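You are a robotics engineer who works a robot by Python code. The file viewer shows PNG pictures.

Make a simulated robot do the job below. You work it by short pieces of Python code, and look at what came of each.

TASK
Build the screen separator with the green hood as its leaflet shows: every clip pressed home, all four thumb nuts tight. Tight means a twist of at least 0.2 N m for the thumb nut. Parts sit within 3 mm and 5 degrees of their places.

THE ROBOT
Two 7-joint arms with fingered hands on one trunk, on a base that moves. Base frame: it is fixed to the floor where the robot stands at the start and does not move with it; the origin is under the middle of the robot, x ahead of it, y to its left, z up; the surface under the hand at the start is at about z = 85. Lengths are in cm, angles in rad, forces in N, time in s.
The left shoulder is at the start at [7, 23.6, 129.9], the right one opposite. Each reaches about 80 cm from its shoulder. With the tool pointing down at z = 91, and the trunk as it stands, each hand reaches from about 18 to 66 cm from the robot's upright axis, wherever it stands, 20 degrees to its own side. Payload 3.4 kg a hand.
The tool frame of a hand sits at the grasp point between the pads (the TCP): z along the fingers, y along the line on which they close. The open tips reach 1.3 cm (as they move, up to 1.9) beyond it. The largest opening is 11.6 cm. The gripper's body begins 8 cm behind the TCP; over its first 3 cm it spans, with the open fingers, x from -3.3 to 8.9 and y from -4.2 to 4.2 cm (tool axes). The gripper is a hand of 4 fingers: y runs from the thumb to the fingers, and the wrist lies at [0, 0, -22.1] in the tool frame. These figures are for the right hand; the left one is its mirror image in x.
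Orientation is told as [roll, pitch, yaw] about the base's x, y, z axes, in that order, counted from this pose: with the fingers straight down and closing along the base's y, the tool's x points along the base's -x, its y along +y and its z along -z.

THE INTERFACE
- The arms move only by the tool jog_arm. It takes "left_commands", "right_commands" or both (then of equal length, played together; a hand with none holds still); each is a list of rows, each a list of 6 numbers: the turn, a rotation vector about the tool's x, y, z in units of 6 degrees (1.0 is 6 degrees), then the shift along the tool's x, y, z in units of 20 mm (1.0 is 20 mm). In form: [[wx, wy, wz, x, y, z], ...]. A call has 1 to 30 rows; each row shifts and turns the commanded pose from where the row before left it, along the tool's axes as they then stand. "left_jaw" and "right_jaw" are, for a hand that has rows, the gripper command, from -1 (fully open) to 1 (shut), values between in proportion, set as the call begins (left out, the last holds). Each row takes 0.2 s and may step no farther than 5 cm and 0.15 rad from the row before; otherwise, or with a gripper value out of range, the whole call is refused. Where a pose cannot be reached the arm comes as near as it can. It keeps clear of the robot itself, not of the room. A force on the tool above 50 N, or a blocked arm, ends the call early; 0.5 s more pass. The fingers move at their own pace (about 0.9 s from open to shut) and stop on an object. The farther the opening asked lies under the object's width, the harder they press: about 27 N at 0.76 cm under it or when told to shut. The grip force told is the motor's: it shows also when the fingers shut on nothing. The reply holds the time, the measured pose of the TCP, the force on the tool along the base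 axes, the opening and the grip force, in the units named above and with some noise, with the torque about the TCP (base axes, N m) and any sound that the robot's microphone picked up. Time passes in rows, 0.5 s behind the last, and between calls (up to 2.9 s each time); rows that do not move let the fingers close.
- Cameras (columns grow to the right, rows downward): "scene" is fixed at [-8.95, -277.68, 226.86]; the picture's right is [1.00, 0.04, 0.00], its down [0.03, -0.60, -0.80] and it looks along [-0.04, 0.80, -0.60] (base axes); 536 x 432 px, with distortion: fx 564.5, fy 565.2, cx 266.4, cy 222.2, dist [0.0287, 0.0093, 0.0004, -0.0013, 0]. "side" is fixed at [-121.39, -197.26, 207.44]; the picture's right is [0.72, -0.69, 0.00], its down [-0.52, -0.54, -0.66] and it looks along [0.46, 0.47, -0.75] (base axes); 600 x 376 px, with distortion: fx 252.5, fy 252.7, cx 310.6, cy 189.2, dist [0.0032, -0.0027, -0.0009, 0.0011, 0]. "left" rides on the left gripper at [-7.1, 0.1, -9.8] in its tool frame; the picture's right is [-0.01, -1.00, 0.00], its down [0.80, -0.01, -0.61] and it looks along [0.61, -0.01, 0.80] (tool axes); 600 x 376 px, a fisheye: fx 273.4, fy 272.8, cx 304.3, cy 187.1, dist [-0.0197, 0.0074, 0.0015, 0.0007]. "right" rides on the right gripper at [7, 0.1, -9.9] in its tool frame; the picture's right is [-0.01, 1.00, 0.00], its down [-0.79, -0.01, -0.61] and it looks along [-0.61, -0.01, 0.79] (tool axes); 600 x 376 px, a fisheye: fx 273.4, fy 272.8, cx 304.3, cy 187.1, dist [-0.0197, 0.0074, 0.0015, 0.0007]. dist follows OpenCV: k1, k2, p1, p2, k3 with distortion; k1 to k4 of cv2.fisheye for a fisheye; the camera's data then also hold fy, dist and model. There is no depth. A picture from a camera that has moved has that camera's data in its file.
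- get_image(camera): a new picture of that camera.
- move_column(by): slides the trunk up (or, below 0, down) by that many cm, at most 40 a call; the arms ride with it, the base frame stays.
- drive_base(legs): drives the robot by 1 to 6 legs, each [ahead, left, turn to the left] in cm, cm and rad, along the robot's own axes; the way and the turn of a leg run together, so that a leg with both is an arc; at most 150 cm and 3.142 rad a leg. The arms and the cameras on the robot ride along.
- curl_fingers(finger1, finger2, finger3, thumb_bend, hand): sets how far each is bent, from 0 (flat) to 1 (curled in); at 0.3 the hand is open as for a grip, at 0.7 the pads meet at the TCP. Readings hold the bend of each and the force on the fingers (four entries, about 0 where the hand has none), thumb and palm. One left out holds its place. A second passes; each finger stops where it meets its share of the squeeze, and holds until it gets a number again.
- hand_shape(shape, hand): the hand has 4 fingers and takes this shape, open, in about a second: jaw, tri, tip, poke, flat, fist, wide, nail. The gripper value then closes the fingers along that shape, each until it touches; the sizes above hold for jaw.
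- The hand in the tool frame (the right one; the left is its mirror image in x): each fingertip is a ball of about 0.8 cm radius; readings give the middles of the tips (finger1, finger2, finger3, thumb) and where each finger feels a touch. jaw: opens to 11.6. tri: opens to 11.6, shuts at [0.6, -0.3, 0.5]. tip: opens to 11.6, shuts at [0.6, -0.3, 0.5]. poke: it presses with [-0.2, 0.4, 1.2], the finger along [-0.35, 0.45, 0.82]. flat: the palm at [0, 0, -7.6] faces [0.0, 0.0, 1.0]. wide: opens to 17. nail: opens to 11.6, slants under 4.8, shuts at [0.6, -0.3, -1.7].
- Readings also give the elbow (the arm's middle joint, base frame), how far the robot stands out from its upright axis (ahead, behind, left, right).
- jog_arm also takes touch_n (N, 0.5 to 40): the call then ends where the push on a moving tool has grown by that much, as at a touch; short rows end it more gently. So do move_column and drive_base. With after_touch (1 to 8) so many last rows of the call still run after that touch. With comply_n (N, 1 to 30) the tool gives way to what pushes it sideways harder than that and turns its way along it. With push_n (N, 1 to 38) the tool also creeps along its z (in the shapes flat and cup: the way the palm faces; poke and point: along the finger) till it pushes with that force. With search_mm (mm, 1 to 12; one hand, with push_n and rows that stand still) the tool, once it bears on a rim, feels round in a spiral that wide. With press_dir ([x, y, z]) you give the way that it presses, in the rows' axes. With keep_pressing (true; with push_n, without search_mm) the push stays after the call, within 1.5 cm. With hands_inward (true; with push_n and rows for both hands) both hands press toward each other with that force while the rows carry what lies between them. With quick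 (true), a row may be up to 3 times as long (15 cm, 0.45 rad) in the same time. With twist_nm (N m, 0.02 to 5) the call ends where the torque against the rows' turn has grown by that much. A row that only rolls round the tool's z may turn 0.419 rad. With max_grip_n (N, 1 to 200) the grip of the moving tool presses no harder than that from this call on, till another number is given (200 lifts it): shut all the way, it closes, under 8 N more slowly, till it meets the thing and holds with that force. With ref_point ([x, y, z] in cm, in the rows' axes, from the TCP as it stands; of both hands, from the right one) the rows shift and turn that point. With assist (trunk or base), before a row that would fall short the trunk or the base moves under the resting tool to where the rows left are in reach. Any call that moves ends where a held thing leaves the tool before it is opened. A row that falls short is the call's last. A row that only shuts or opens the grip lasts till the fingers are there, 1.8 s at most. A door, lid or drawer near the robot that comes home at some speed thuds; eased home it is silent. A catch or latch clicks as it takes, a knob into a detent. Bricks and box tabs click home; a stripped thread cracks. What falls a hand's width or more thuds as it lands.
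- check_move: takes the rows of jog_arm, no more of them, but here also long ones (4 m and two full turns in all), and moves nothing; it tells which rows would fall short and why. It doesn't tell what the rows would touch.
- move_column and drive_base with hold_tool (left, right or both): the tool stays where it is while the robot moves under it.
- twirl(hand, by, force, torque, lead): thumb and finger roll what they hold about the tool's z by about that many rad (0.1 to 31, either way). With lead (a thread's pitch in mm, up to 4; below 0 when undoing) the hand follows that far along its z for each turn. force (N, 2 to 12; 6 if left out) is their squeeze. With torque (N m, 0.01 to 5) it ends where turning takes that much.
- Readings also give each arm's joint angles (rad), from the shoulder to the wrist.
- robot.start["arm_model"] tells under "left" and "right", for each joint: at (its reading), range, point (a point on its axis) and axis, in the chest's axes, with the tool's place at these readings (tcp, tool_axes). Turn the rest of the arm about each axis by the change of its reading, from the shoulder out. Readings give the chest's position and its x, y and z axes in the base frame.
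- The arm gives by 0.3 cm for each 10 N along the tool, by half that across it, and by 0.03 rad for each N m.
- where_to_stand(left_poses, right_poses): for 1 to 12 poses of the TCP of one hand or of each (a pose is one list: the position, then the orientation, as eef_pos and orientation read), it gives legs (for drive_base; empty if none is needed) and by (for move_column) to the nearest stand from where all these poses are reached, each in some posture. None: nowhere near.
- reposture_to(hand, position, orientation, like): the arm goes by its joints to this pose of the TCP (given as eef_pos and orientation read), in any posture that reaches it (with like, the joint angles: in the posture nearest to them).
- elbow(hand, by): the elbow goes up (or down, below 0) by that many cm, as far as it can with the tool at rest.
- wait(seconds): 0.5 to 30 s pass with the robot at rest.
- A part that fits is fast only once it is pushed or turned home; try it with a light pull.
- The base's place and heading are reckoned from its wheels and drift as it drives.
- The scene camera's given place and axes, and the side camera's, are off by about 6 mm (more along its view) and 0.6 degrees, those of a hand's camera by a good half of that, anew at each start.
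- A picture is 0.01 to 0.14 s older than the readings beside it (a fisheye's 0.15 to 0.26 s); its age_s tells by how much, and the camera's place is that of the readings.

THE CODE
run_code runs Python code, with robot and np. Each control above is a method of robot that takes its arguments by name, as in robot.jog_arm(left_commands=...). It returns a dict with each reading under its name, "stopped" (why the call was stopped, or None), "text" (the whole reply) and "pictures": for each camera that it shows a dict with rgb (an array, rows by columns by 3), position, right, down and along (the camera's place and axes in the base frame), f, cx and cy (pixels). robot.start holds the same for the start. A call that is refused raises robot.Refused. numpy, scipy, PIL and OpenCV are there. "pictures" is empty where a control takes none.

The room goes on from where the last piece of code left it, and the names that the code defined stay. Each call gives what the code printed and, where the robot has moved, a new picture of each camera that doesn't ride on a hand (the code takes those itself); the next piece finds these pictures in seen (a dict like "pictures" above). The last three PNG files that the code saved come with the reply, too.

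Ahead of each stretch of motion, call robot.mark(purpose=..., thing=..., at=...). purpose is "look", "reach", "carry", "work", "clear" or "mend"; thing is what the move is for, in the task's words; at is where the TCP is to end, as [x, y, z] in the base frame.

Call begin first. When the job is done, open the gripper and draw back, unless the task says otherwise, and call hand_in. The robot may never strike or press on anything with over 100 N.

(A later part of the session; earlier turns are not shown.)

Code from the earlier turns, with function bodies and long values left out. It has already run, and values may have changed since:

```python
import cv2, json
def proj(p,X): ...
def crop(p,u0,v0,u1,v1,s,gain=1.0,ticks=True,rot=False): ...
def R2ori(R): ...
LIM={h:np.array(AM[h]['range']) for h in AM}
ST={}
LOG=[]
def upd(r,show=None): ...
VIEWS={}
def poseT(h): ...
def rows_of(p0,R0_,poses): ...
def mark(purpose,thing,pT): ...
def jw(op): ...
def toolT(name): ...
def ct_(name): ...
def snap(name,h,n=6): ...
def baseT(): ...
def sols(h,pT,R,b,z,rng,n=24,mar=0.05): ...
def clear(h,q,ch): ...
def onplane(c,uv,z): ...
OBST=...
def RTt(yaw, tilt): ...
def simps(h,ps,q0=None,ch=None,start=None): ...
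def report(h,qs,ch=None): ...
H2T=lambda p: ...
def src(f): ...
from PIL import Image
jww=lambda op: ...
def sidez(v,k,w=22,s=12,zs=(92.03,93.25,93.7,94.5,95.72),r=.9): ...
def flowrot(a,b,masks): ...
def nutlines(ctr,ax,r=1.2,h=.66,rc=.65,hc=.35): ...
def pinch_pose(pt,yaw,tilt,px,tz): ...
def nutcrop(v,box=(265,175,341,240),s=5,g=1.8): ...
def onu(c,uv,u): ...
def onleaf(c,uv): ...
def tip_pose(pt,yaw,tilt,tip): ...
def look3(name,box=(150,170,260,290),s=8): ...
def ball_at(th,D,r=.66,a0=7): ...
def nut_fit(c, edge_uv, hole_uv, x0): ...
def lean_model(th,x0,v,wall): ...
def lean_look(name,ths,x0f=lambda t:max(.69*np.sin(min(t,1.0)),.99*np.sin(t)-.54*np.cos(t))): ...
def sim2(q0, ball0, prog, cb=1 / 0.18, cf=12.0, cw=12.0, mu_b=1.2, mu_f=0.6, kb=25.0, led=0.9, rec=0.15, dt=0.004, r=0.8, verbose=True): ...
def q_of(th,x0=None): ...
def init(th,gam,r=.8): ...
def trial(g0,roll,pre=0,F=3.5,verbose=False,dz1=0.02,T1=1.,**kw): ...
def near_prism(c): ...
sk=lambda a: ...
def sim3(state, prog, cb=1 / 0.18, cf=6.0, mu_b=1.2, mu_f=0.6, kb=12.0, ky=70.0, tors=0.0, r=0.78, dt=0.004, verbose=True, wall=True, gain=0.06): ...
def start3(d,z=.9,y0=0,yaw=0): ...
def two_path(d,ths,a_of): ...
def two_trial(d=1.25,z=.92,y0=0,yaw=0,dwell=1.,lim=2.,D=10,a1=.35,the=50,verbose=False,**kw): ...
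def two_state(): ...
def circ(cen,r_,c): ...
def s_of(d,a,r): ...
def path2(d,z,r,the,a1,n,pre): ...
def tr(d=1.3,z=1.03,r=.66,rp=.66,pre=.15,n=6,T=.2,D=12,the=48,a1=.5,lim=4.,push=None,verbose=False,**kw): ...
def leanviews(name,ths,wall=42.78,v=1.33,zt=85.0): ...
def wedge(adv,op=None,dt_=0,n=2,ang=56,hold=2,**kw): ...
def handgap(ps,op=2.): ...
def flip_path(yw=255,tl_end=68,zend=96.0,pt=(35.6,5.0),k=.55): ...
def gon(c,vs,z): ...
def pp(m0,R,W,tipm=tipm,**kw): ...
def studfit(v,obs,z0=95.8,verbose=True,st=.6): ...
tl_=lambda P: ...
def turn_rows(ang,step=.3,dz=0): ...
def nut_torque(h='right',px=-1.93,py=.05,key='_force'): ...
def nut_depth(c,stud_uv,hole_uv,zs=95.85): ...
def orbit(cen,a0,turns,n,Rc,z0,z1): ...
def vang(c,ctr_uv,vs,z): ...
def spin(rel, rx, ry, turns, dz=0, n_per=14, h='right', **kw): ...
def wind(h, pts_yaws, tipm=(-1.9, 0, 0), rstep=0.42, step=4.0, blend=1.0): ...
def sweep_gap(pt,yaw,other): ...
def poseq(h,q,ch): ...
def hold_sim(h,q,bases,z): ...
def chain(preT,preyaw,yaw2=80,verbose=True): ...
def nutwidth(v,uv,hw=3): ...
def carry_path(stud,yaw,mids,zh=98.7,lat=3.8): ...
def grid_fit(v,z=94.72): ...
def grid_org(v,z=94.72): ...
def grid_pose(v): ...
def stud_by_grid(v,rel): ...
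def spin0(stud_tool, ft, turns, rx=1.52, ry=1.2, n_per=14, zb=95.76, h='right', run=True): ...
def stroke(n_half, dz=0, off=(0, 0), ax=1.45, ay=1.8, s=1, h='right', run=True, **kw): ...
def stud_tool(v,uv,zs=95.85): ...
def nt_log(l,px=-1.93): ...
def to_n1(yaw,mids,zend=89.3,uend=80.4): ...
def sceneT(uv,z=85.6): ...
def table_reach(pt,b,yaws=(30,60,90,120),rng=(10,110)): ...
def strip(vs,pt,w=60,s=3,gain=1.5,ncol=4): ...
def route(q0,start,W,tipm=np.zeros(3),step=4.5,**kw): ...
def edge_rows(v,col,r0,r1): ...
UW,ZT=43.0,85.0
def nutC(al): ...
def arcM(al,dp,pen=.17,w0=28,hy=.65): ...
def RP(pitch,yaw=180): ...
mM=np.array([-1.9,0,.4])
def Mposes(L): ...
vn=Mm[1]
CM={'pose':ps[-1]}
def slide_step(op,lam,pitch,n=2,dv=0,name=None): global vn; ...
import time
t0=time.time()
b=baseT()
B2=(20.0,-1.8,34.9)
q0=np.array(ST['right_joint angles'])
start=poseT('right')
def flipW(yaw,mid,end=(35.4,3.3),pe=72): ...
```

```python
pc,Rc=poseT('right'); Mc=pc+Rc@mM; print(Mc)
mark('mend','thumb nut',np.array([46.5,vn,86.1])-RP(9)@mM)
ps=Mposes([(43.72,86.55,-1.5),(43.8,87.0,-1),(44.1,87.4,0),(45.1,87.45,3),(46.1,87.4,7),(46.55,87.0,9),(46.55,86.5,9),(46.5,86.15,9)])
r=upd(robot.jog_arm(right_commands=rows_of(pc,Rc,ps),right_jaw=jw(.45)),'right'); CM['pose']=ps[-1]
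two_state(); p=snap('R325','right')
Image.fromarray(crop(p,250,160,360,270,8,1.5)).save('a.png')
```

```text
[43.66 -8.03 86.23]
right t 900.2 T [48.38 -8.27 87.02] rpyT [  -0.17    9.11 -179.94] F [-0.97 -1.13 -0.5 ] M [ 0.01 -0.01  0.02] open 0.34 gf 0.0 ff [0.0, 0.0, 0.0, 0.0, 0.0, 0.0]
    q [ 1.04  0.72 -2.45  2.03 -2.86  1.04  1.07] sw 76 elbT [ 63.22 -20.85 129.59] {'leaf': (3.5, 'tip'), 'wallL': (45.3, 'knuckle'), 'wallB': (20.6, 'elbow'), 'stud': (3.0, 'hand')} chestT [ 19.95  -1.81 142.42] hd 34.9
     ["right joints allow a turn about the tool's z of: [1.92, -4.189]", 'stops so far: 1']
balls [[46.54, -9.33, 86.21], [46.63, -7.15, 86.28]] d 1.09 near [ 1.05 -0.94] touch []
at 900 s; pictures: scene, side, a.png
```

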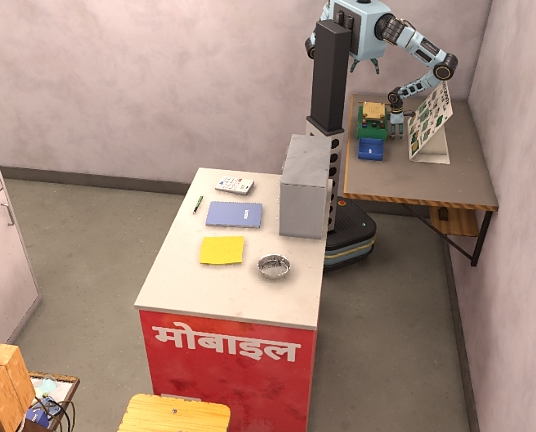

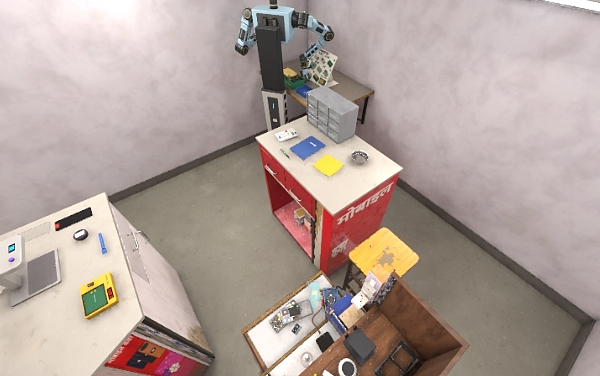

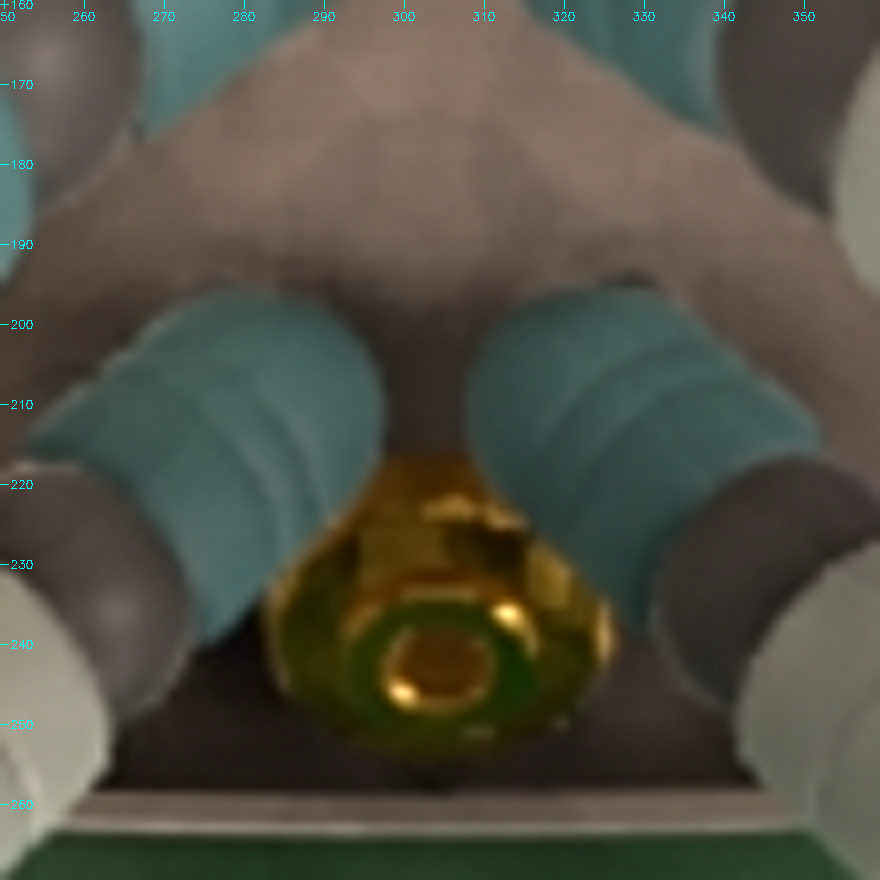

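```python
c=ct_('R325'); print(onplane(c,(304.3,243),86.0), onplane(ct_('R324'),(302.3,201.3),86.0)); print(toolT('R325')[0], poseT('right')[0])
for k in ['R%d'%i for i in range(316,326)]:
    if k in VIEWS: print(k,toolT(k)[0].round(2),np.degrees(R2ori(toolT(k)[1])).round(1),VIEWS[k]['tips'][[1,2],1].round(2))
Image.fromarray(strip(['R%d'%i for i in range(318,326)],(44,-8.05,86),w=45,s=4,gain=1.6)).save('a.png')
```

```text
[44.5  -8.29 86.  ] [44.28 -8.01 86.  ]
[48.42 -8.25 86.94] [48.38 -8.27 87.02]
R316 [47.67 -8.09 86.85] [ -0.2   9.  180. ] [ 0.43 -0.54]
R317 [47.48 -8.02 86.95] [ -0.2   9.1 180. ] [ 0.41 -0.54]
R318 [47.07 -7.94 87.5 ] [ -0.2 -15.5 179.9] [ 0.12 -0.61]
R319 [46.73 -8.08 87.36] [  0.  -11.9 179.8] [ 1.02 -1.12]
R320 [46.53 -8.11 87.13] [ -0.1  -8.7 180. ] [ 1.55 -1.22]
R321 [46.43 -8.36 87.  ] [  0.2  -4.6 179.9] [ 1.29 -1.65]
R322 [45.98 -8.13 86.75] [   0.    -2.7 -179.9] [ 1.83 -1.66]
R323 [45.64 -8.19 86.46] [  -0.2   -1.6 -179.9] [ 1.83 -1.93]
R324 [45.59 -8.05 86.61] [  -0.2   -1.6 -179.9] [ 1.1  -1.12]
R325 [48.42 -8.25 86.94] [ -0.2   9.1 180. ] [ 1.06 -1.12]
at 900 s; pictures: a.png
```

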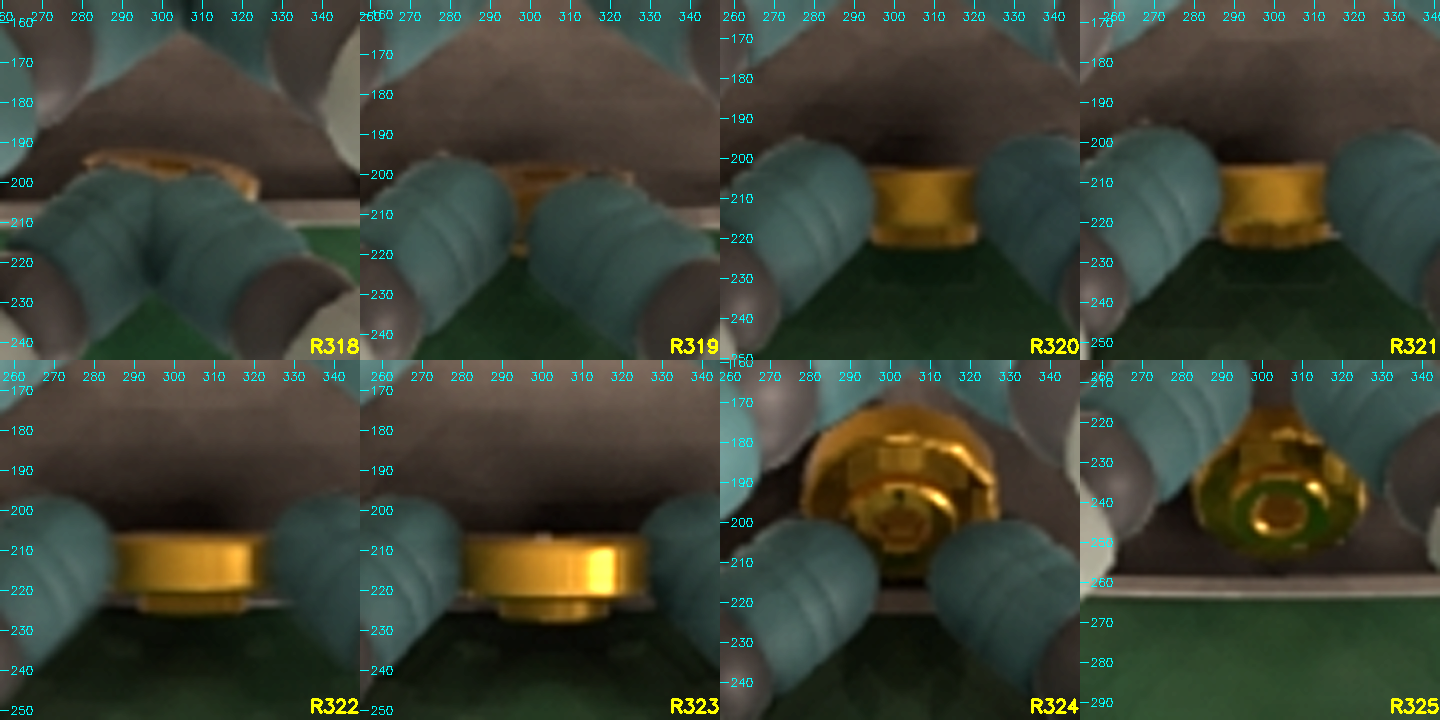

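```python
mark('mend','thumb nut',np.array([45.72,vn,86.08])-RP(9)@mM)
pc,Rc=CM['pose']; vn=-8.12
ps=Mposes([(46.35,86.08,9),(46.1,86.06,9),(45.9,86.06,9),(45.72,86.06,9)])
r=upd(robot.jog_arm(right_commands=rows_of(pc,Rc,ps),right_jaw=1.),'right'); CM['pose']=ps[-1]
two_state(); p=snap('R326','right')
Image.fromarray(strip(['R316','R317','R325','R326'],(44,-8.05,86),w=45,s=4,gain=1.6)).save('a.png')
print([(al,arcM(al,al*.48).round(2).tolist()) for al in range(0,51,5)])
for L_ in LOG[-16:]: print(L_.get('time'),np.round(L_.get('right_force'),1),np.round(L_.get('right_finger forces'),1),L_.get('right_opening'))
```

```text
right t 901.3 T [47.58 -8.16 86.7 ] rpyT [  -0.11    9.11 -179.88] F [ 0.07 -0.6   0.7 ] M [-0.02 -0.   -0.02] open 0.0 gf 13.8 ff [0.0, 0.0, 0.0, 0.0, 0.1, 0.0]
    q [ 1.08  0.65 -2.52  2.04 -2.86  1.04  1.16] sw 74 elbT [ 63.47 -19.07 129.77] {'leaf': (4.3, 'tip'), 'wallL': (45.4, 'knuckle'), 'wallB': (20.3, 'elbow'), 'stud': (2.3, 'hand')} chestT [ 19.97  -1.77 142.45] hd 34.9
     ["right joints allow a turn about the tool's z of: [1.92, -4.189]", 'stops so far: 1']
balls [[45.8, -8.62, 85.98], [45.82, -7.56, 85.9]] d 0.53 near [ 0.74 -0.41] touch []
[(0, [45.74, 86.08]), (5, [45.75, 86.22]), (10, [45.74, 86.36]), (15, [45.72, 86.49]), (20, [45.67, 86.62]), (25, [45.61, 86.76]), (30, [45.51, 86.9]), (35, [45.38, 87.03]), (40, [45.25, 87.15]), (45, [45.12, 87.27]), (50, [45.04, 87.37])]
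861.0 [-0.9 -1.  -0.1] [0.1 0.1 0.  0.  0.  0. ] 1.31
867.0 [-0.5 -0.6  1.2] [0.  0.6 0.1 0.  0.1 0. ] 1.31
871.1 [ 0.1 -0.6  0.9] [0.7 0.  0.  0.  0.3 0. ] 1.3
873.7 [ 4.9 -1.3 17.4] [0.  0.  0.1 0.1 0.  0. ] 0.01
876.5 [0.9 0.  0.4] [0.  0.  0.1 0.1 0.  0.1] 0.29
878.3 [-0.3 -0.7 -0.1] [0.1 0.  0.  0.  0.  0. ] 0.02
881.5 [2.7 0.1 1. ] [0.1 0.  0.1 0.  0.  0. ] 0.02
887.4 [ 7.6 -1.2 10.7] [ 0.  15.3  0.   0.   0.   0.1] 0.02
891.6 [ 1.  -0.4  1.2] [0.  2.3 0.1 0.  0.  0. ] 0.75
892.8 [ 2.8 -3.3  3.4] [0.1 5.1 1.1 0.  0.  0. ] 0.67
894.1 [ 7.7 -2.6  9.5] [0.  9.2 5.3 0.  0.  0. ] 1.14
895.1 [ 3.5 -2.7  5. ] [0.1 5.2 2.1 0.  0.  0.1] 1.71
896.4 [ 1.2 -1.4  2.4] [0.5 1.7 0.6 0.  0.8 0. ] 2.05
898.2 [ 0.2 -0.1  2.2] [ 0.1  9.8 10.3  0.   0.   0. ] 0.22
900.2 [-1.1 -1.  -0.5] [0. 0. 0. 0. 0. 0.] 0.34
901.3 [ 0.  -0.6  0.7] [0.  0.  0.  0.  0.1 0. ] 0.0
at 901 s; pictures: scene, side, a.png
```

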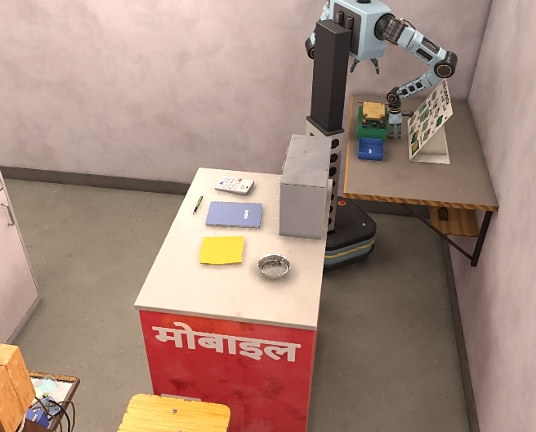

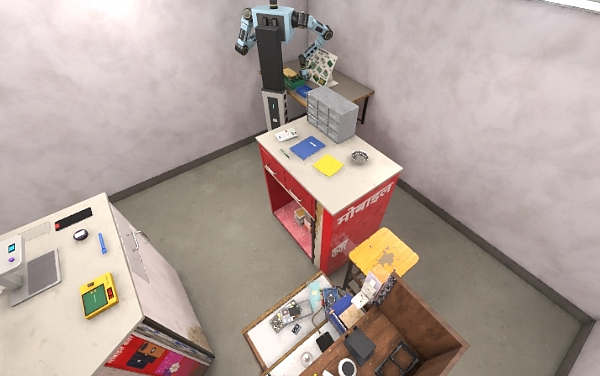

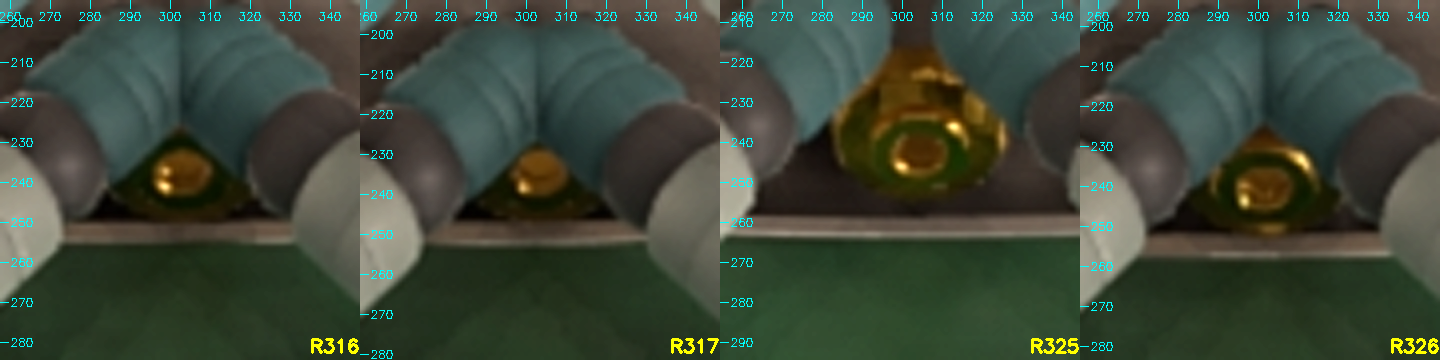

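```python
pc,Rc=CM['pose']; vn=-8.1
als=np.linspace(0,50,14)
L=[tuple(arcM(al,al*.44)+np.array([-.09,.06])*np.clip((al-25)/25,0,1)+np.array([-.06,0])*np.clip(1-al/30,0,1))+(9-al*.44,) for al in als]
print(np.round(L,2).tolist())
ps=Mposes(L); qs=simps('right',ps,start=(pc,Rc)); report('right',qs)
mark('mend','thumb nut',ps[-1][0])
r=upd(robot.jog_arm(right_commands=rows_of(pc,Rc,ps)),'right'); CM['pose']=ps[-1]
two_state(); p=snap('R327','right')
Image.fromarray(strip(['R317','R318','R326','R327'],(44,-8.05,86),w=45,s=4,gain=1.6)).save('a.png')
```

```text
[[45.68, 86.08, 9.0], [45.7, 86.19, 7.31], [45.7, 86.3, 5.62], [45.7, 86.41, 3.92], [45.68, 86.51, 2.23], [45.66, 86.6, 0.54], [45.62, 86.72, -1.15], [45.56, 86.83, -2.85], [45.46, 86.95, -4.54], [45.35, 87.06, -6.23], [45.23, 87.16, -7.92], [45.12, 87.26, -9.62], [45.0, 87.35, -11.31], [44.94, 87.44, -13.0]]
right [1.24, 0.77, -2.55, 1.97, -2.33, 0.57, 0.65] sw 54 {'wallL': (45.4, 'knuckle'), 'leaf': (-0.0, 'cam')} margin 0.00 j5 minq2 0.65 minq4 1.97
right t 904.7 T [46.85 -8.27 87.31] rpyT [   0.    -12.89 -180.  ] F [ 0.83 -0.2  -0.1 ] M [-0.01 -0.02  0.04] open 0.0 gf 14.3 ff [0.0, 0.1, 0.0, 0.1, 0.1, 0.1]
    q [ 1.01  0.94 -2.24  1.97 -2.31  0.72  0.42] sw 69 elbT [ 62.67 -26.03 130.89] {'leaf': (0.1, 'cam'), 'wallL': (45.2, 'knuckle'), 'wallB': (21.0, 'elbow'), 'stud': (4.1, 'tip')} chestT [ 19.96  -1.77 142.34] hd 34.9
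     ["right joints allow a turn about the tool's z of: [2.967, -3.665]", 'stops so far: 1']
balls [[44.83, -8.53, 87.39], [44.84, -7.8, 87.38]] d 0.36 near [ 0.49 -0.18] touch []
at 905 s; pictures: scene, side, a.png
```

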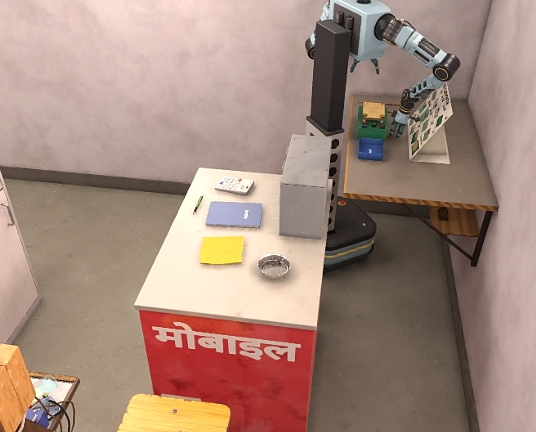

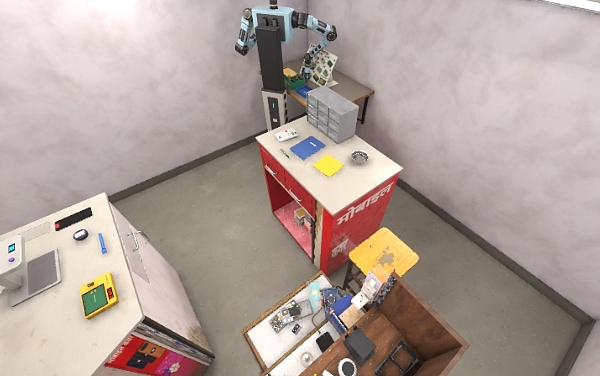

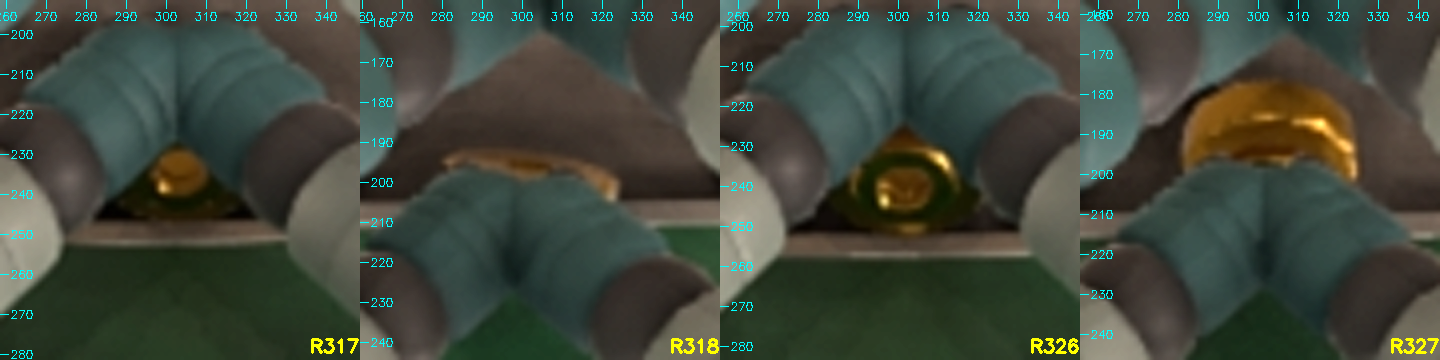

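```python
def rim_u(v,vs=(-12.5,-12,-11.5,-4.5,-4,-3.5),z=85.8):
    c=ct_(v); us=np.linspace(42,44,101); g=c['rgb'].astype(np.float32); prof=[]
    for vv in vs:
        uv=proj(c,np.c_[us,np.full(101,vv),np.full(101,z)]).astype(np.float32); prof.append(cv2.remap(g,uv[None,:,0],uv[None,:,1],cv2.INTER_LINEAR)[0])
    return np.array(prof)
ims=[]
for k in ['R%d'%i for i in range(314,328)]:
    c=ct_(k); us=np.linspace(42,44.5,126); vs=np.linspace(-13,-3,250); U,V=np.meshgrid(us,vs)
    uv=proj(c,np.stack([U,V,np.full_like(U,85.8)],-1)).astype(np.float32); im=cv2.remap(c['rgb'],uv[...,0],uv[...,1],cv2.INTER_CUBIC); im=np.clip(im*2.,0,255).astype(np.uint8)
    im=im.transpose(1,0,2).copy(); im[50,::6]=(255,255,0); cv2.putText(im,k,(2,120),0,.5,(255,255,0),1); ims.append(im)
Image.fromarray(cv2.resize(np.vstack([np.hstack(ims[:7]),np.hstack(ims[7:])]),None,fx=1,fy=3)).save('a.png')
print(UW,ZT)
```

```text
43.0 85.0
at 905 s; pictures: a.png
```

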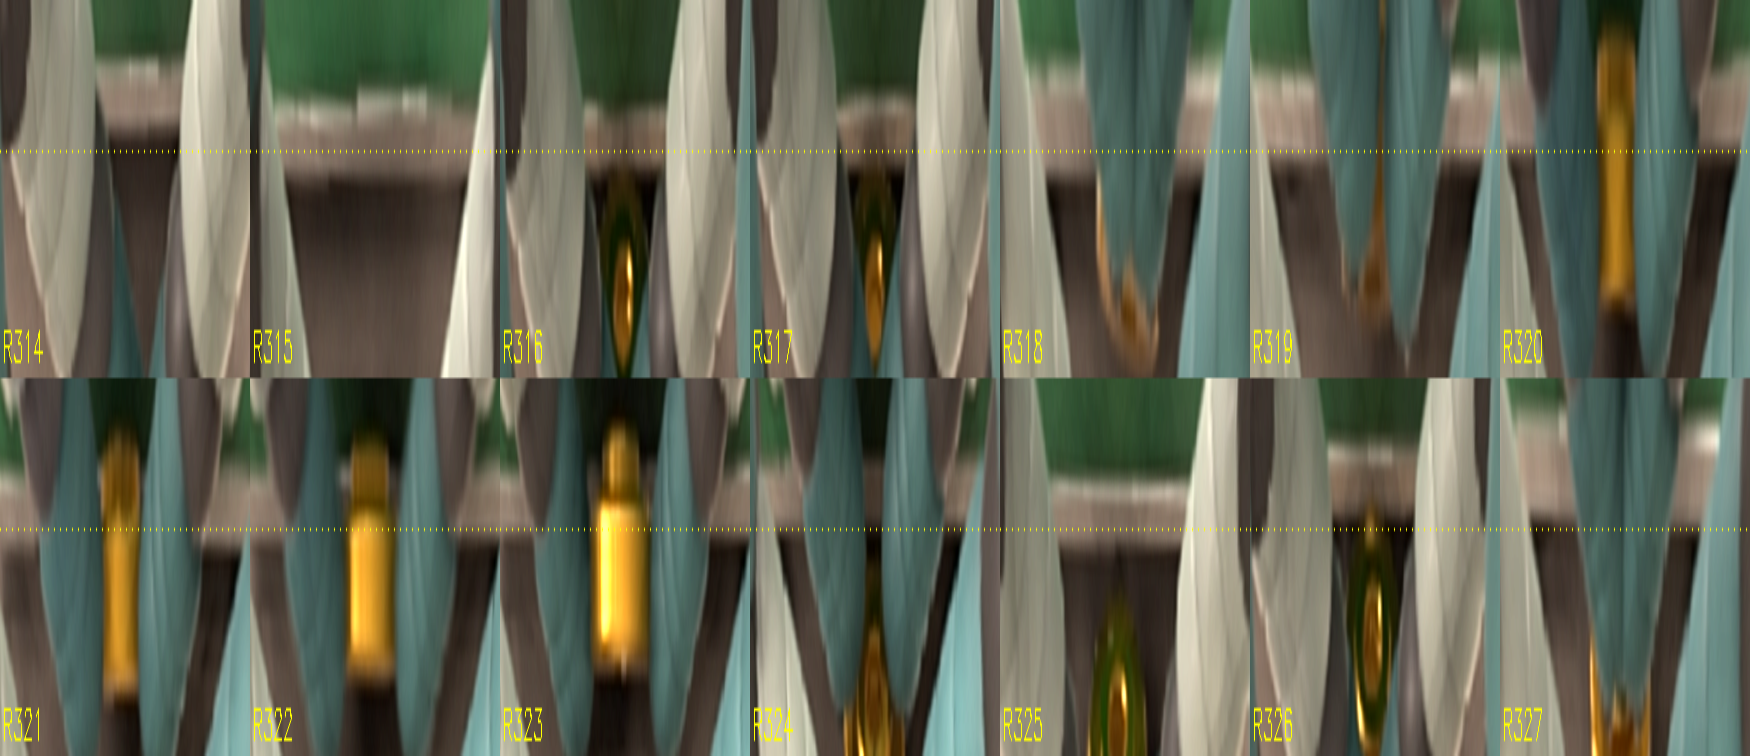

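```python
UW=42.82
pc,Rc=CM['pose']; vn=-8.12
L=[(45.4,87.45,-10),(46.0,87.3,-4),(46.3,86.8,2),(46.3,86.3,7),(46.15,86.08,9),(45.9,86.06,9),(45.72,86.06,9),(45.6,86.07,9),(45.53,86.12,8.3),(45.52,86.2,7.3)]
ps=Mposes(L); mark('mend','thumb nut',ps[-1][0])
r=upd(robot.jog_arm(right_commands=rows_of(pc,Rc,ps)),'right'); CM['pose']=ps[-1]
two_state(); p=snap('R328','right')
Image.fromarray(strip(['R316','R317','R326','R328'],(44,-8.05,86),w=45,s=4,gain=1.6)).save('a.png')
```

```text
right t 907.2 T [47.47 -8.25 86.76] rpyT [ -0.11   7.56 179.89] F [ 3.66 -1.05  1.7 ] M [ 0.01 -0.02  0.04] open 0.0 gf 14.2 ff [0.1, 0.1, 0.0, 0.1, 0.0, 0.0]
    q [ 1.06  0.69 -2.49  2.04 -2.85  1.02  1.11] sw 75 elbT [ 63.32 -20.24 129.63] {'leaf': (4.2, 'cam'), 'wallL': (45.3, 'knuckle'), 'wallB': (20.3, 'elbow'), 'stud': (2.4, 'hand')} chestT [ 20.04  -1.77 142.3 ] hd 34.9
     ["right joints allow a turn about the tool's z of: [2.094, -4.189]", 'stops so far: 1']
balls [[45.55, -8.51, 86.13], [45.61, -7.85, 86.05]] d 0.33 near [ 0.49 -0.04] touch []
at 908 s; pictures: scene, side, a.png
```

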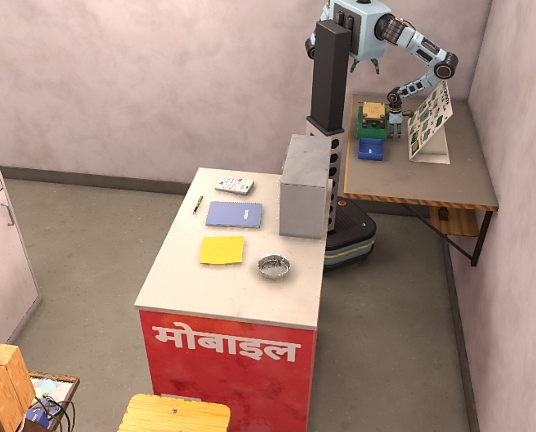

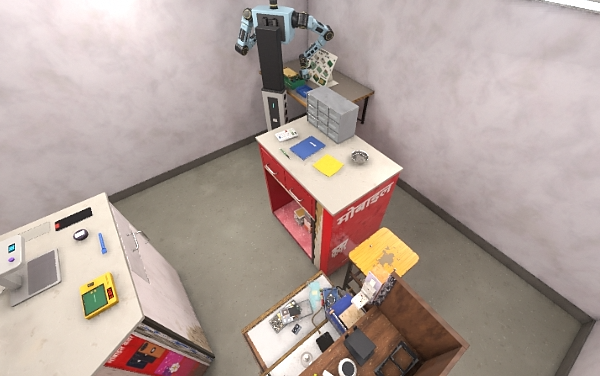

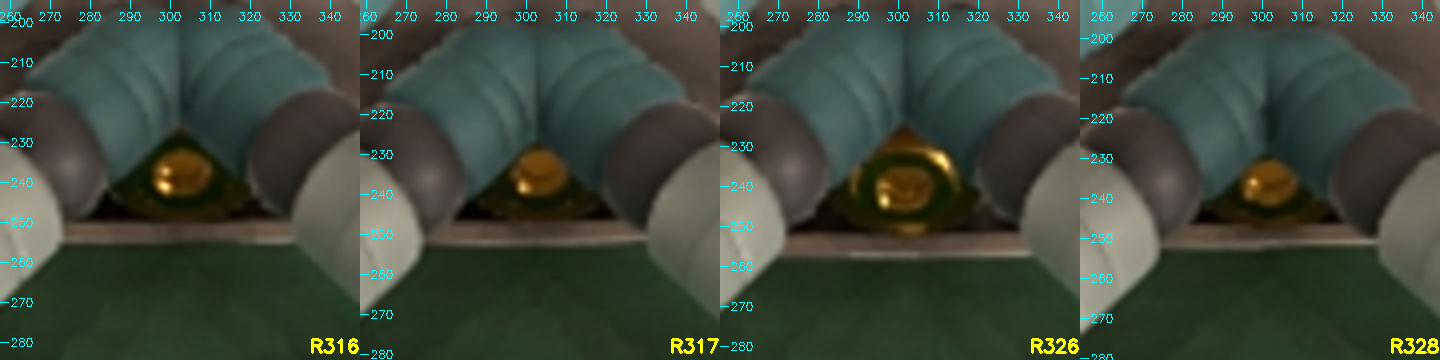

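```python
pc,Rc=CM['pose']; vn=-8.12
als=np.linspace(7.5,50,13)
L=[tuple(arcM(al,al*.44)+np.array([-.05,.0])+np.array([-.04,.06])*np.clip((al-25)/25,0,1))+(9-al*.44,) for al in als]
print(np.round(L,2).tolist())
ps=Mposes(L)
mark('mend','thumb nut',ps[-1][0])
r=upd(robot.jog_arm(right_commands=rows_of(pc,Rc,ps)),'right'); CM['pose']=ps[-1]
two_state(); p=snap('R329','right')
Image.fromarray(strip(['R317','R318','R328','R329'],(44,-8.05,86),w=45,s=4,gain=1.6)).save('a.png')
```

```text
[[45.52, 86.29, 5.7], [45.51, 86.39, 4.14], [45.49, 86.49, 2.58], [45.46, 86.57, 1.03], [45.42, 86.67, -0.53], [45.37, 86.78, -2.09], [45.3, 86.89, -3.65], [45.2, 86.99, -5.21], [45.1, 87.09, -6.77], [45.0, 87.18, -8.32], [44.9, 87.27, -9.88], [44.81, 87.36, -11.44], [44.76, 87.44, -13.0]]
right t 910.8 T [47.13 -8.22 87.64] rpyT [ -0.11 -13.12 179.77] F [ 9.75  0.21 10.8 ] M [-0.    0.18 -0.05] open 0.0 gf 14.4 ff [0.1, 0.0, 0.0, 0.0, 0.1, 0.0]
    q [ 0.97  0.96 -2.19  1.98 -2.3   0.74  0.39] sw 71 elbT [ 62.38 -27.09 131.25] {'leaf': (-0.0, 'cam'), 'wallL': (45.3, 'knuckle'), 'wallB': (21.3, 'elbow'), 'stud': (4.3, 'tip')} chestT [ 20.08  -1.76 142.43] hd 34.9
     ["right joints allow a turn about the tool's z of: [2.967, -3.665]", 'stops so far: 1']
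balls [[45.17, -8.45, 87.66], [45.14, -7.81, 87.63]] d 0.32 near [ 0.48 -0.04] touch []
at 911 s; pictures: scene, side, a.png
```

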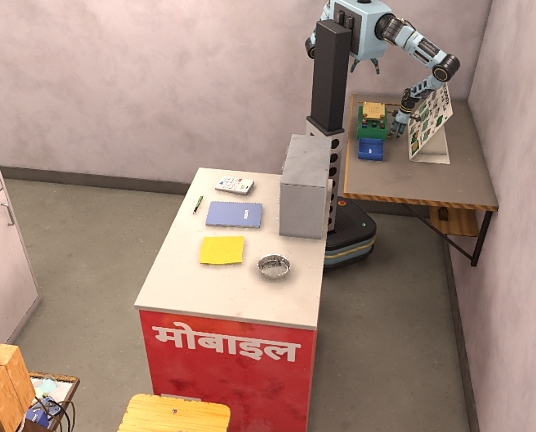

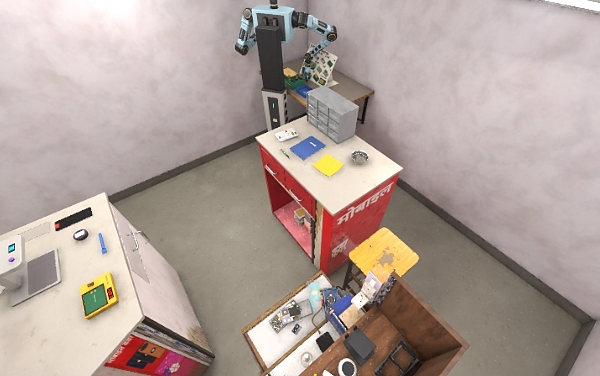

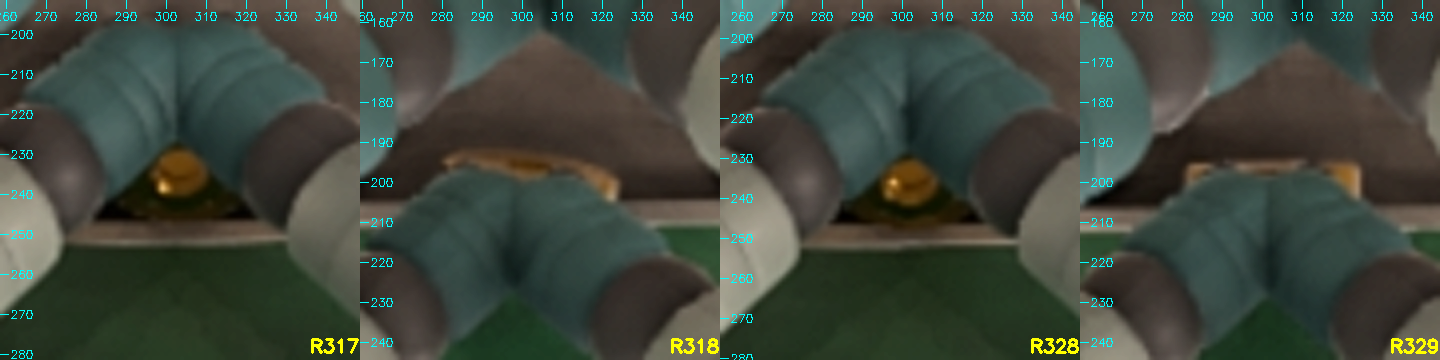

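```python
names=[k for k in VIEWS if k.startswith('R') and k[1:].isdigit() and 230<int(k[1:])<300]
for k in names:
    P,R=toolT(k); o=np.degrees(R2ori(R)); tp=VIEWS[k]['tips']
    if P[2]<100 and (abs(o[1])>1.5 or P[2]<89): print(k,P.round(2),o.round(1),tp[[1,2]].round(2).tolist(),'M',(P+R@tp[[1,2]].mean(0)).round(2))
```

```text
R231 [46.2   1.36 86.87] [  0.  -14.9 179.8] [[-1.88, 1.72, 0.53], [-1.91, -1.47, 0.51]] M [44.24  1.24 86.85]
R232 [45.94  1.23 87.08] [ -0.4  -2.7 180. ] [[-1.88, 1.72, 0.53], [-1.91, -1.5, 0.53]] M [44.03  1.12 86.64]
R233 [45.98  1.17 87.07] [ -0.1  -1.6 179.9] [[-1.87, 1.62, 0.45], [-1.82, -1.53, 0.34]] M [44.12  1.13 86.73]
R234 [45.79  1.26 86.82] [ -0.   -1.5 179.9] [[-1.89, 1.8, 0.4], [-1.85, -1.84, 0.51]] M [43.91  1.28 86.41]
R235 [45.74  1.25 86.61] [ -0.1  -1.4 179.9] [[-1.82, 1.72, 0.42], [-1.92, -1.68, 0.41]] M [43.86  1.23 86.24]
R236 [36.32  3.38 98.34] [  -0.2   66.7 -100.1] [[-1.92, 1.56, 0.44], [-1.92, -1.68, 0.41]] M [36.2   3.03 96.41]
R237 [36.32  3.28 97.88] [  -0.2   66.7 -100.2] [[-1.87, 2.67, 0.46], [-1.9, -2.82, 0.49]] M [36.19  2.99 95.96]
R264 [ 79.39 -27.81  87.56] [ 0.2  0.1 97. ] [[-1.82, 6.6, 0.36], [-1.9, -6.67, 0.42]] M [ 79.2  -25.97  87.16]
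R265 [ 79.39 -28.01  87.27] [ 0.1  0.2 97. ] [[-1.82, 6.6, 0.36], [-1.9, -6.67, 0.42]] M [ 79.19 -26.16  86.88]
R266 [ 79.39 -27.98  87.27] [ 0.1  0.1 96.8] [[-1.91, 1.77, 1.41], [-1.9, -1.62, 1.44]] M [ 79.08 -26.1   85.84]
R267 [ 79.42 -28.01  87.43] [ 0.2  0.2 96.9] [[-1.89, 1.57, 1.38], [-1.89, -1.8, 1.29]] M [ 79.31 -26.12  86.09]
R268 [ 79.44 -27.99  87.41] [ 0.2  0.2 96.9] [[-1.89, 1.57, 1.38], [-1.9, -1.76, 1.43]] M [ 79.3  -26.11  86.  ]
R269 [ 79.44 -27.99  87.41] [ 0.2  0.2 96.9] [[-1.89, 1.57, 1.38], [-1.89, -1.64, 1.29]] M [ 79.24 -26.12  86.07]
at 911 s; pictures: none, as the robot has not moved
```

```python
def tstrip(vs,u0=255,v0=160,w=90,s=4,gain=1.6,ncol=4):
    ims=[]
    for v in vs:
        im=crop(VIEWS[v]['p'],u0,v0,u0+w,v0+w,s,gain); cv2.putText(im,v,(im.shape[1]-55,im.shape[0]-8),0,0.6,(255,255,0),2); ims.append(im)
    while len(ims)%ncol: ims.append(np.zeros_like(ims[0]))
    return np.vstack([np.hstack(ims[i:i+ncol]) for i in range(0,len(ims),ncol)])
Image.fromarray(tstrip(['R230','R231','R232','R233','R234','R235','R236','R237','R321','R322','R323','R329'])).save('a.png')
for k in ['R228','R229','R230','R318','R319','R320','R321','R322','R323','R324','R329']:
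    P,R=toolT(k); o=np.degrees(R2ori(R)); tp=VIEWS[k]['tips']; print(k,P.round(2),o.round(1),tp[[1,2]].round(2).tolist(),'M',(P+R@tp[[1,2]].mean(0)).round(2))
# log around the good pinch
idx=[i for i,L_ in enumerate(LOG) if L_.get('right_fingertips') is not None and L_.get('right_eef_pos') is not None and 0<abs(np.array(L_['right_fingertips'])[1,1]-1.72)<.2 and abs(L_['right_eef_pos'][2]-86.8)<.5]
for i in idx: L_=LOG[i]; print(i,L_['time'],np.round(L_['right_eef_pos'],2),np.round(L_['right_force'],1),np.round(L_['right_finger forces'],1),L_['right_opening'],L_['right_gripper_force'],L_.get('right_touch'))
```

```text
R228 [46.46  1.28 87.28] [  0.2 -15.  179.8] [[-1.9, 1.06, 0.55], [-1.9, -1.16, 0.51]] M [44.49  1.33 87.26]
R229 [46.42  1.32 87.3 ] [  0.2 -15.1 179.8] [[-1.91, 1.29, 0.48], [-1.9, -1.16, 0.51]] M [44.45  1.26 87.32]
R230 [46.36  1.23 87.06] [  0.1 -15.  179.8] [[-1.93, 1.18, 0.44], [-1.91, -1.21, 0.37]] M [44.4   1.25 87.17]
R318 [47.07 -7.94 87.5 ] [ -0.2 -15.5 179.9] [[-1.81, 0.12, 0.35], [-1.93, -0.61, 0.48]] M [45.16 -7.69 87.6 ]
R319 [46.73 -8.08 87.36] [  0.  -11.9 179.8] [[-1.94, 1.02, 0.23], [-1.95, -1.12, 0.52]] M [44.75 -8.02 87.4 ]
R320 [46.53 -8.11 87.13] [ -0.1  -8.7 180. ] [[-1.9, 1.55, 0.61], [-1.8, -1.22, 0.56]] M [44.61 -8.28 86.83]
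R321 [46.43 -8.36 87.  ] [  0.2  -4.6 179.9] [[-1.85, 1.29, 0.41], [-1.86, -1.65, 0.44]] M [44.55 -8.17 86.72]
R322 [45.98 -8.13 86.75] [   0.    -2.7 -179.9] [[-1.93, 1.83, 0.42], [-1.91, -1.66, 0.41]] M [44.04 -8.22 86.42]
R323 [45.64 -8.19 86.46] [  -0.2   -1.6 -179.9] [[-1.93, 1.83, 0.42], [-1.95, -1.93, 0.41]] M [43.69 -8.14 86.1 ]
R324 [45.59 -8.05 86.61] [  -0.2   -1.6 -179.9] [[-1.92, 1.1, 0.23], [-1.89, -1.12, 0.22]] M [43.68 -8.04 86.44]
R329 [47.1  -8.24 87.66] [ -0.2 -13.1 179.7] [[-1.91, 0.24, 0.42], [-1.94, -0.4, 0.46]] M [45.13 -8.15 87.67]
123 255.1 [ 41.97 -33.66  86.95] [-0.4  0.2  0.5] [ 0.  10.6 10.5  0.   0.1  0. ] 1.32 12.2 [None, [-1.91, 1.07, 0.39], [-1.91, -1.04, 0.38], None]
136 282.7 [ 47.51 -18.01  87.14] [-0.2 -0.1  0.4] [ 0.  18.7 18.7  0.   0.   0. ] 1.58 20.6 [None, [-1.92, 1.19, 0.31], [-1.92, -1.18, 0.39], None]
196 428.9 [81.39 -9.31 86.51] [ 0.5 -0.2  1.3] [ 0.  10.3 10.1  0.   0.   0. ] 0.9 11.2 [None, [-1.85, 1.0, 0.39], [-1.78, -0.71, 0.44], None]
250 536.1 [48.07 -4.13 86.55] [-0.2 -0.3  2.7] [0.  4.3 3.7 0.  0.2 0. ] 0.28 2.6 [None, [-1.95, 1.34, 0.74], [-2.01, -1.31, 0.89], None]
275 586.9 [45.96 -3.3  87.24] [-0.5  1.3  4.5] [0.  4.7 4.4 0.  0.1 0.1] 0.02 0.0 [None, [-2.03, 1.71, 1.8], [-2.0, -1.74, 1.76], None]
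276 587.9 [46.06 -3.37 87.28] [-0.4 -0.9  5.7] [0.  8.7 8.6 0.  0.  0. ] 0.02 0.1 [None, [-1.83, 1.15, 1.58], [-1.86, -1.4, 1.6], None]
286 606.0 [47.53 -3.48 86.79] [ 0.3 -0.1  0.3] [0.1 0.1 0.1 0.  0.  0. ] 1.39 1.3 None
299 626.2 [45.53 -3.38 86.94] [ 6.5 -2.8  9.7] [0.  9.1 7.1 0.1 0.1 0. ] 1.64 0.1 [None, [-1.99, 1.19, 0.59], [-2.03, -1.09, 0.71], None]
300 628.3 [45.46 -3.34 86.78] [ 1.7 -2.1  2.3] [0.1 2.1 1.4 0.  0.  0. ] 1.98 0.1 [None, [-1.86, 1.09, 0.42], [-1.83, -1.17, 0.49], None]
340 726.8 [ 75.41 -36.94  87.23] [0.7 0.4 0. ] [0.1 1.6 1.8 0.  0.  0. ] 0.0 0.2 [None, [-1.84, 1.0, 1.46], [-1.88, -1.28, 1.51], None]
341 728.0 [ 75.35 -36.98  87.23] [-0.2  0.   3.4] [0.1 8.  7.4 0.  0.  0. ] 0.0 0.1 [None, [-1.86, 1.39, 1.56], [-1.93, -1.18, 1.51], None]
394 856.0 [78.94 -6.92 86.4 ] [0.9 0.6 1.1] [0. 0. 0. 0. 0. 0.] 1.31 0.0 None
395 859.1 [ 73.73 -46.76  86.55] [ 0.1 -0.3  1.2] [0.  0.2 0.2 0.1 0.1 0. ] 1.31 0.0 None
396 861.0 [ 73.76 -46.73  86.49] [-0.9 -1.  -0.1] [0.1 0.1 0.  0.  0.  0. ] 1.31 0.2 None
397 867.0 [ 44.8  -41.71  86.4 ] [-0.5 -0.6  1.2] [0.  0.6 0.1 0.  0.1 0. ] 1.31 0.0 [None, [-1.87, 1.57, 1.43], None, None]
398 871.1 [ 45.47 -12.92  86.52] [ 0.1 -0.6  0.9] [0.7 0.  0.  0.  0.3 0. ] 1.3 0.1 [[1.46, 0.97, 0.93], None, None, None]
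405 892.8 [ 45.31 -13.13  87.15] [ 2.8 -3.3  3.4] [0.1 5.1 1.1 0.  0.  0. ] 0.67 0.1 [None, [-2.12, 1.14, 0.88], [-2.09, -0.63, 0.8], None]
407 895.1 [ 44.81 -13.02  86.85] [ 3.5 -2.7  5. ] [0.1 5.2 2.1 0.  0.  0.1] 1.71 0.1 [None, [-2.01, 1.18, 0.55], [-1.97, -1.06, 0.67], None]
408 896.4 [ 44.25 -13.22  86.42] [ 1.2 -1.4  2.4] [0.5 1.7 0.6 0.  0.8 0. ] 2.05 0.0 [[2.29, 1.94, 1.38], [-1.94, 1.21, 0.41], [-1.96, -1.2, 0.38], [2.31, -2.08, 1.35]]
at 911 s; pictures: a.png
```

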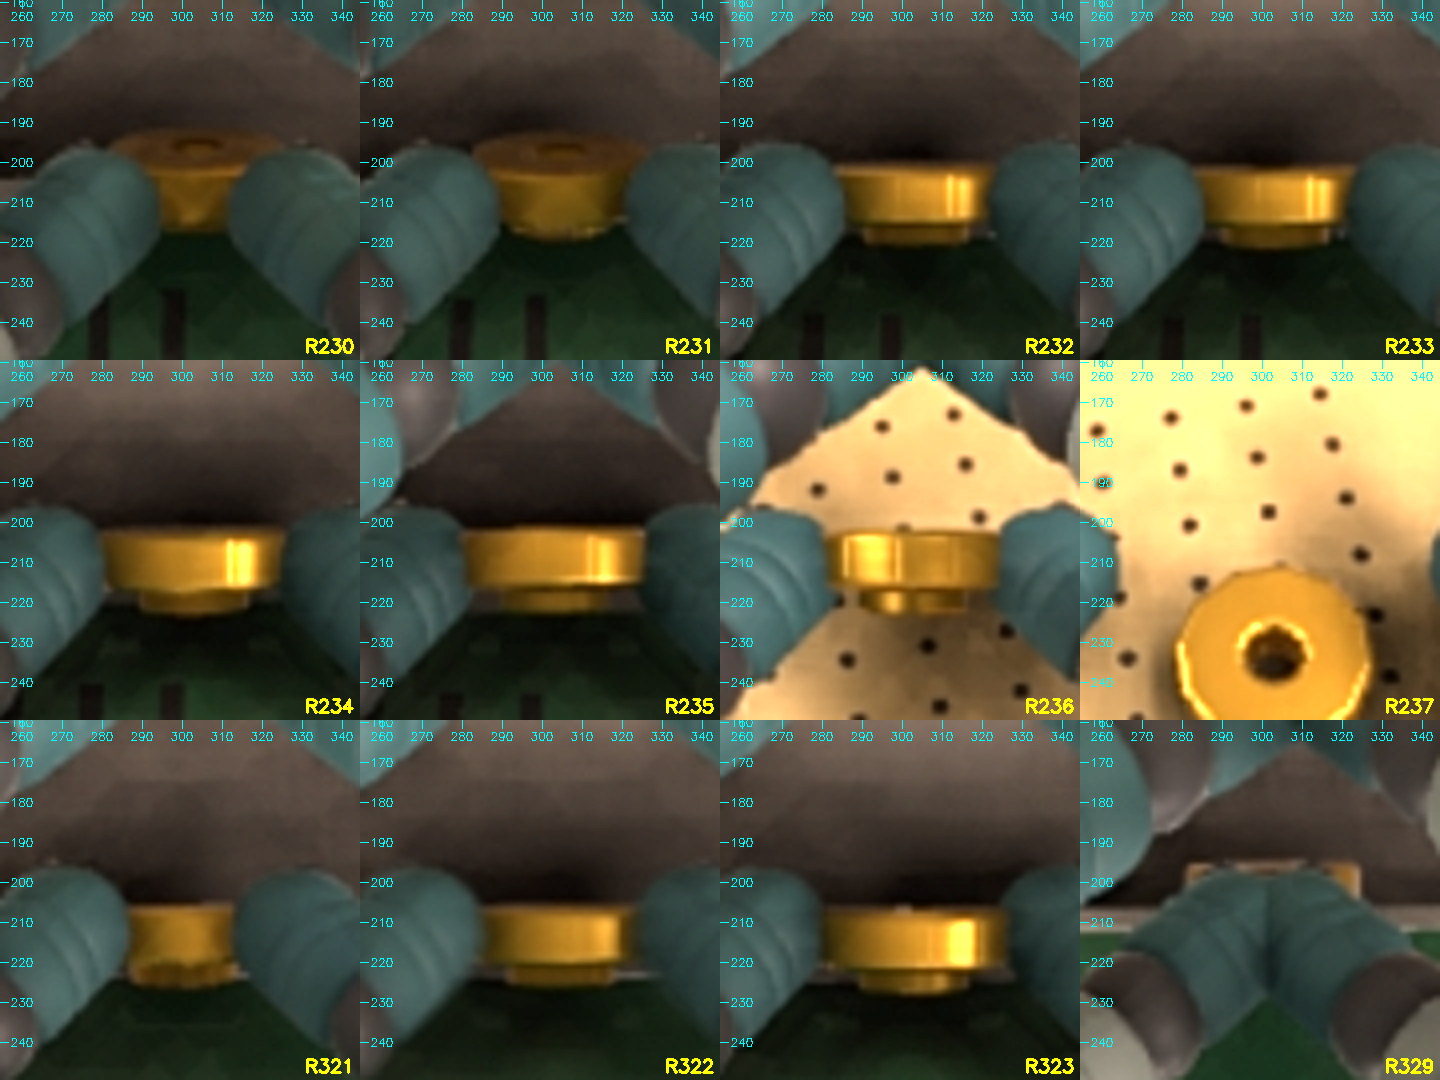

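```python
ims=[]
for k in ['R230','R234','R235','R318','R319','R322','R323','R324','R325','R326','R327','R328','R329','R329']:
    c=ct_(k); us=np.linspace(42,44.5,126); v0=toolT(k)[0][1]; vs=np.linspace(v0-5,v0+5,250); U,V=np.meshgrid(us,vs)
    uv=proj(c,np.stack([U,V,np.full_like(U,85.8)],-1)).astype(np.float32); im=cv2.remap(c['rgb'],uv[...,0],uv[...,1],cv2.INTER_CUBIC); im=np.clip(im*2.,0,255).astype(np.uint8)
    im=im.transpose(1,0,2).copy(); im[50,::6]=(255,255,0); cv2.putText(im,k,(2,120),0,.5,(255,255,0),1); ims.append(im)
Image.fromarray(cv2.resize(np.vstack([np.hstack(ims[:7]),np.hstack(ims[7:])]),None,fx=1,fy=3)).save('a.png')
for i in range(296,304): L_=LOG[i]; print(i,L_['time'],np.round(L_['right_eef_pos'],2),np.round(L_['right_force'],1),np.round(L_['right_finger forces'],1),L_['right_opening'],L_['right_gripper_force'],L_.get('right_touch'))
```

```text
296 620.6 [46.09 -3.42 87.05] [3.2 0.1 4.7] [0.  3.7 2.7 0.1 0.  0.1] 1.09 0.1 [None, [-2.01, 0.85, 0.77], [-2.04, -0.8, 0.76], None]
297 621.7 [45.83 -3.26 86.89] [ 3.5 -0.3  7.3] [0.9 2.3 1.9 0.  2.7 0.1] 1.42 0.0 [[2.32, 1.58, 1.26], [-2.09, 1.2, 0.86], [-2.09, -0.98, 0.91], [2.36, -1.6, 1.41]]
298 625.1 [45.53 -3.37 86.96] [ 7.7 -2.1 14.1] [ 0.  10.4  9.4  0.   0.   0. ] 1.29 0.0 [None, [-2.07, 1.2, 0.69], [-2.03, -1.1, 0.67], None]
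299 626.2 [45.53 -3.38 86.94] [ 6.5 -2.8  9.7] [0.  9.1 7.1 0.1 0.1 0. ] 1.64 0.1 [None, [-1.99, 1.19, 0.59], [-2.03, -1.09, 0.71], None]
300 628.3 [45.46 -3.34 86.78] [ 1.7 -2.1  2.3] [0.1 2.1 1.4 0.  0.  0. ] 1.98 0.1 [None, [-1.86, 1.09, 0.42], [-1.83, -1.17, 0.49], None]
301 629.9 [45.37 -3.33 86.65] [-0.4  0.8 -0.6] [ 0.1 13.6 13.6  0.   0.   0.1] 0.36 15.6 [None, [-1.82, 1.11, 0.41], [-1.94, -1.26, 0.39], None]
302 633.8 [36.26 -0.07 98.39] [-0.6  0.3 -0.4] [ 0.1 13.5 13.5  0.   0.   0.1] 0.36 16.1 [None, [-1.93, 1.1, 0.37], [-2.02, -1.24, 0.34], None]
303 635.3 [36.31 -0.13 97.81] [ 0.1 -0.6  0.6] [ 0.  13.9 14.   0.   0.1  0. ] 0.36 15.8 [None, [-1.91, 1.12, 0.43], [-1.91, -1.16, 0.45], None]
at 911 s; pictures: a.png
```

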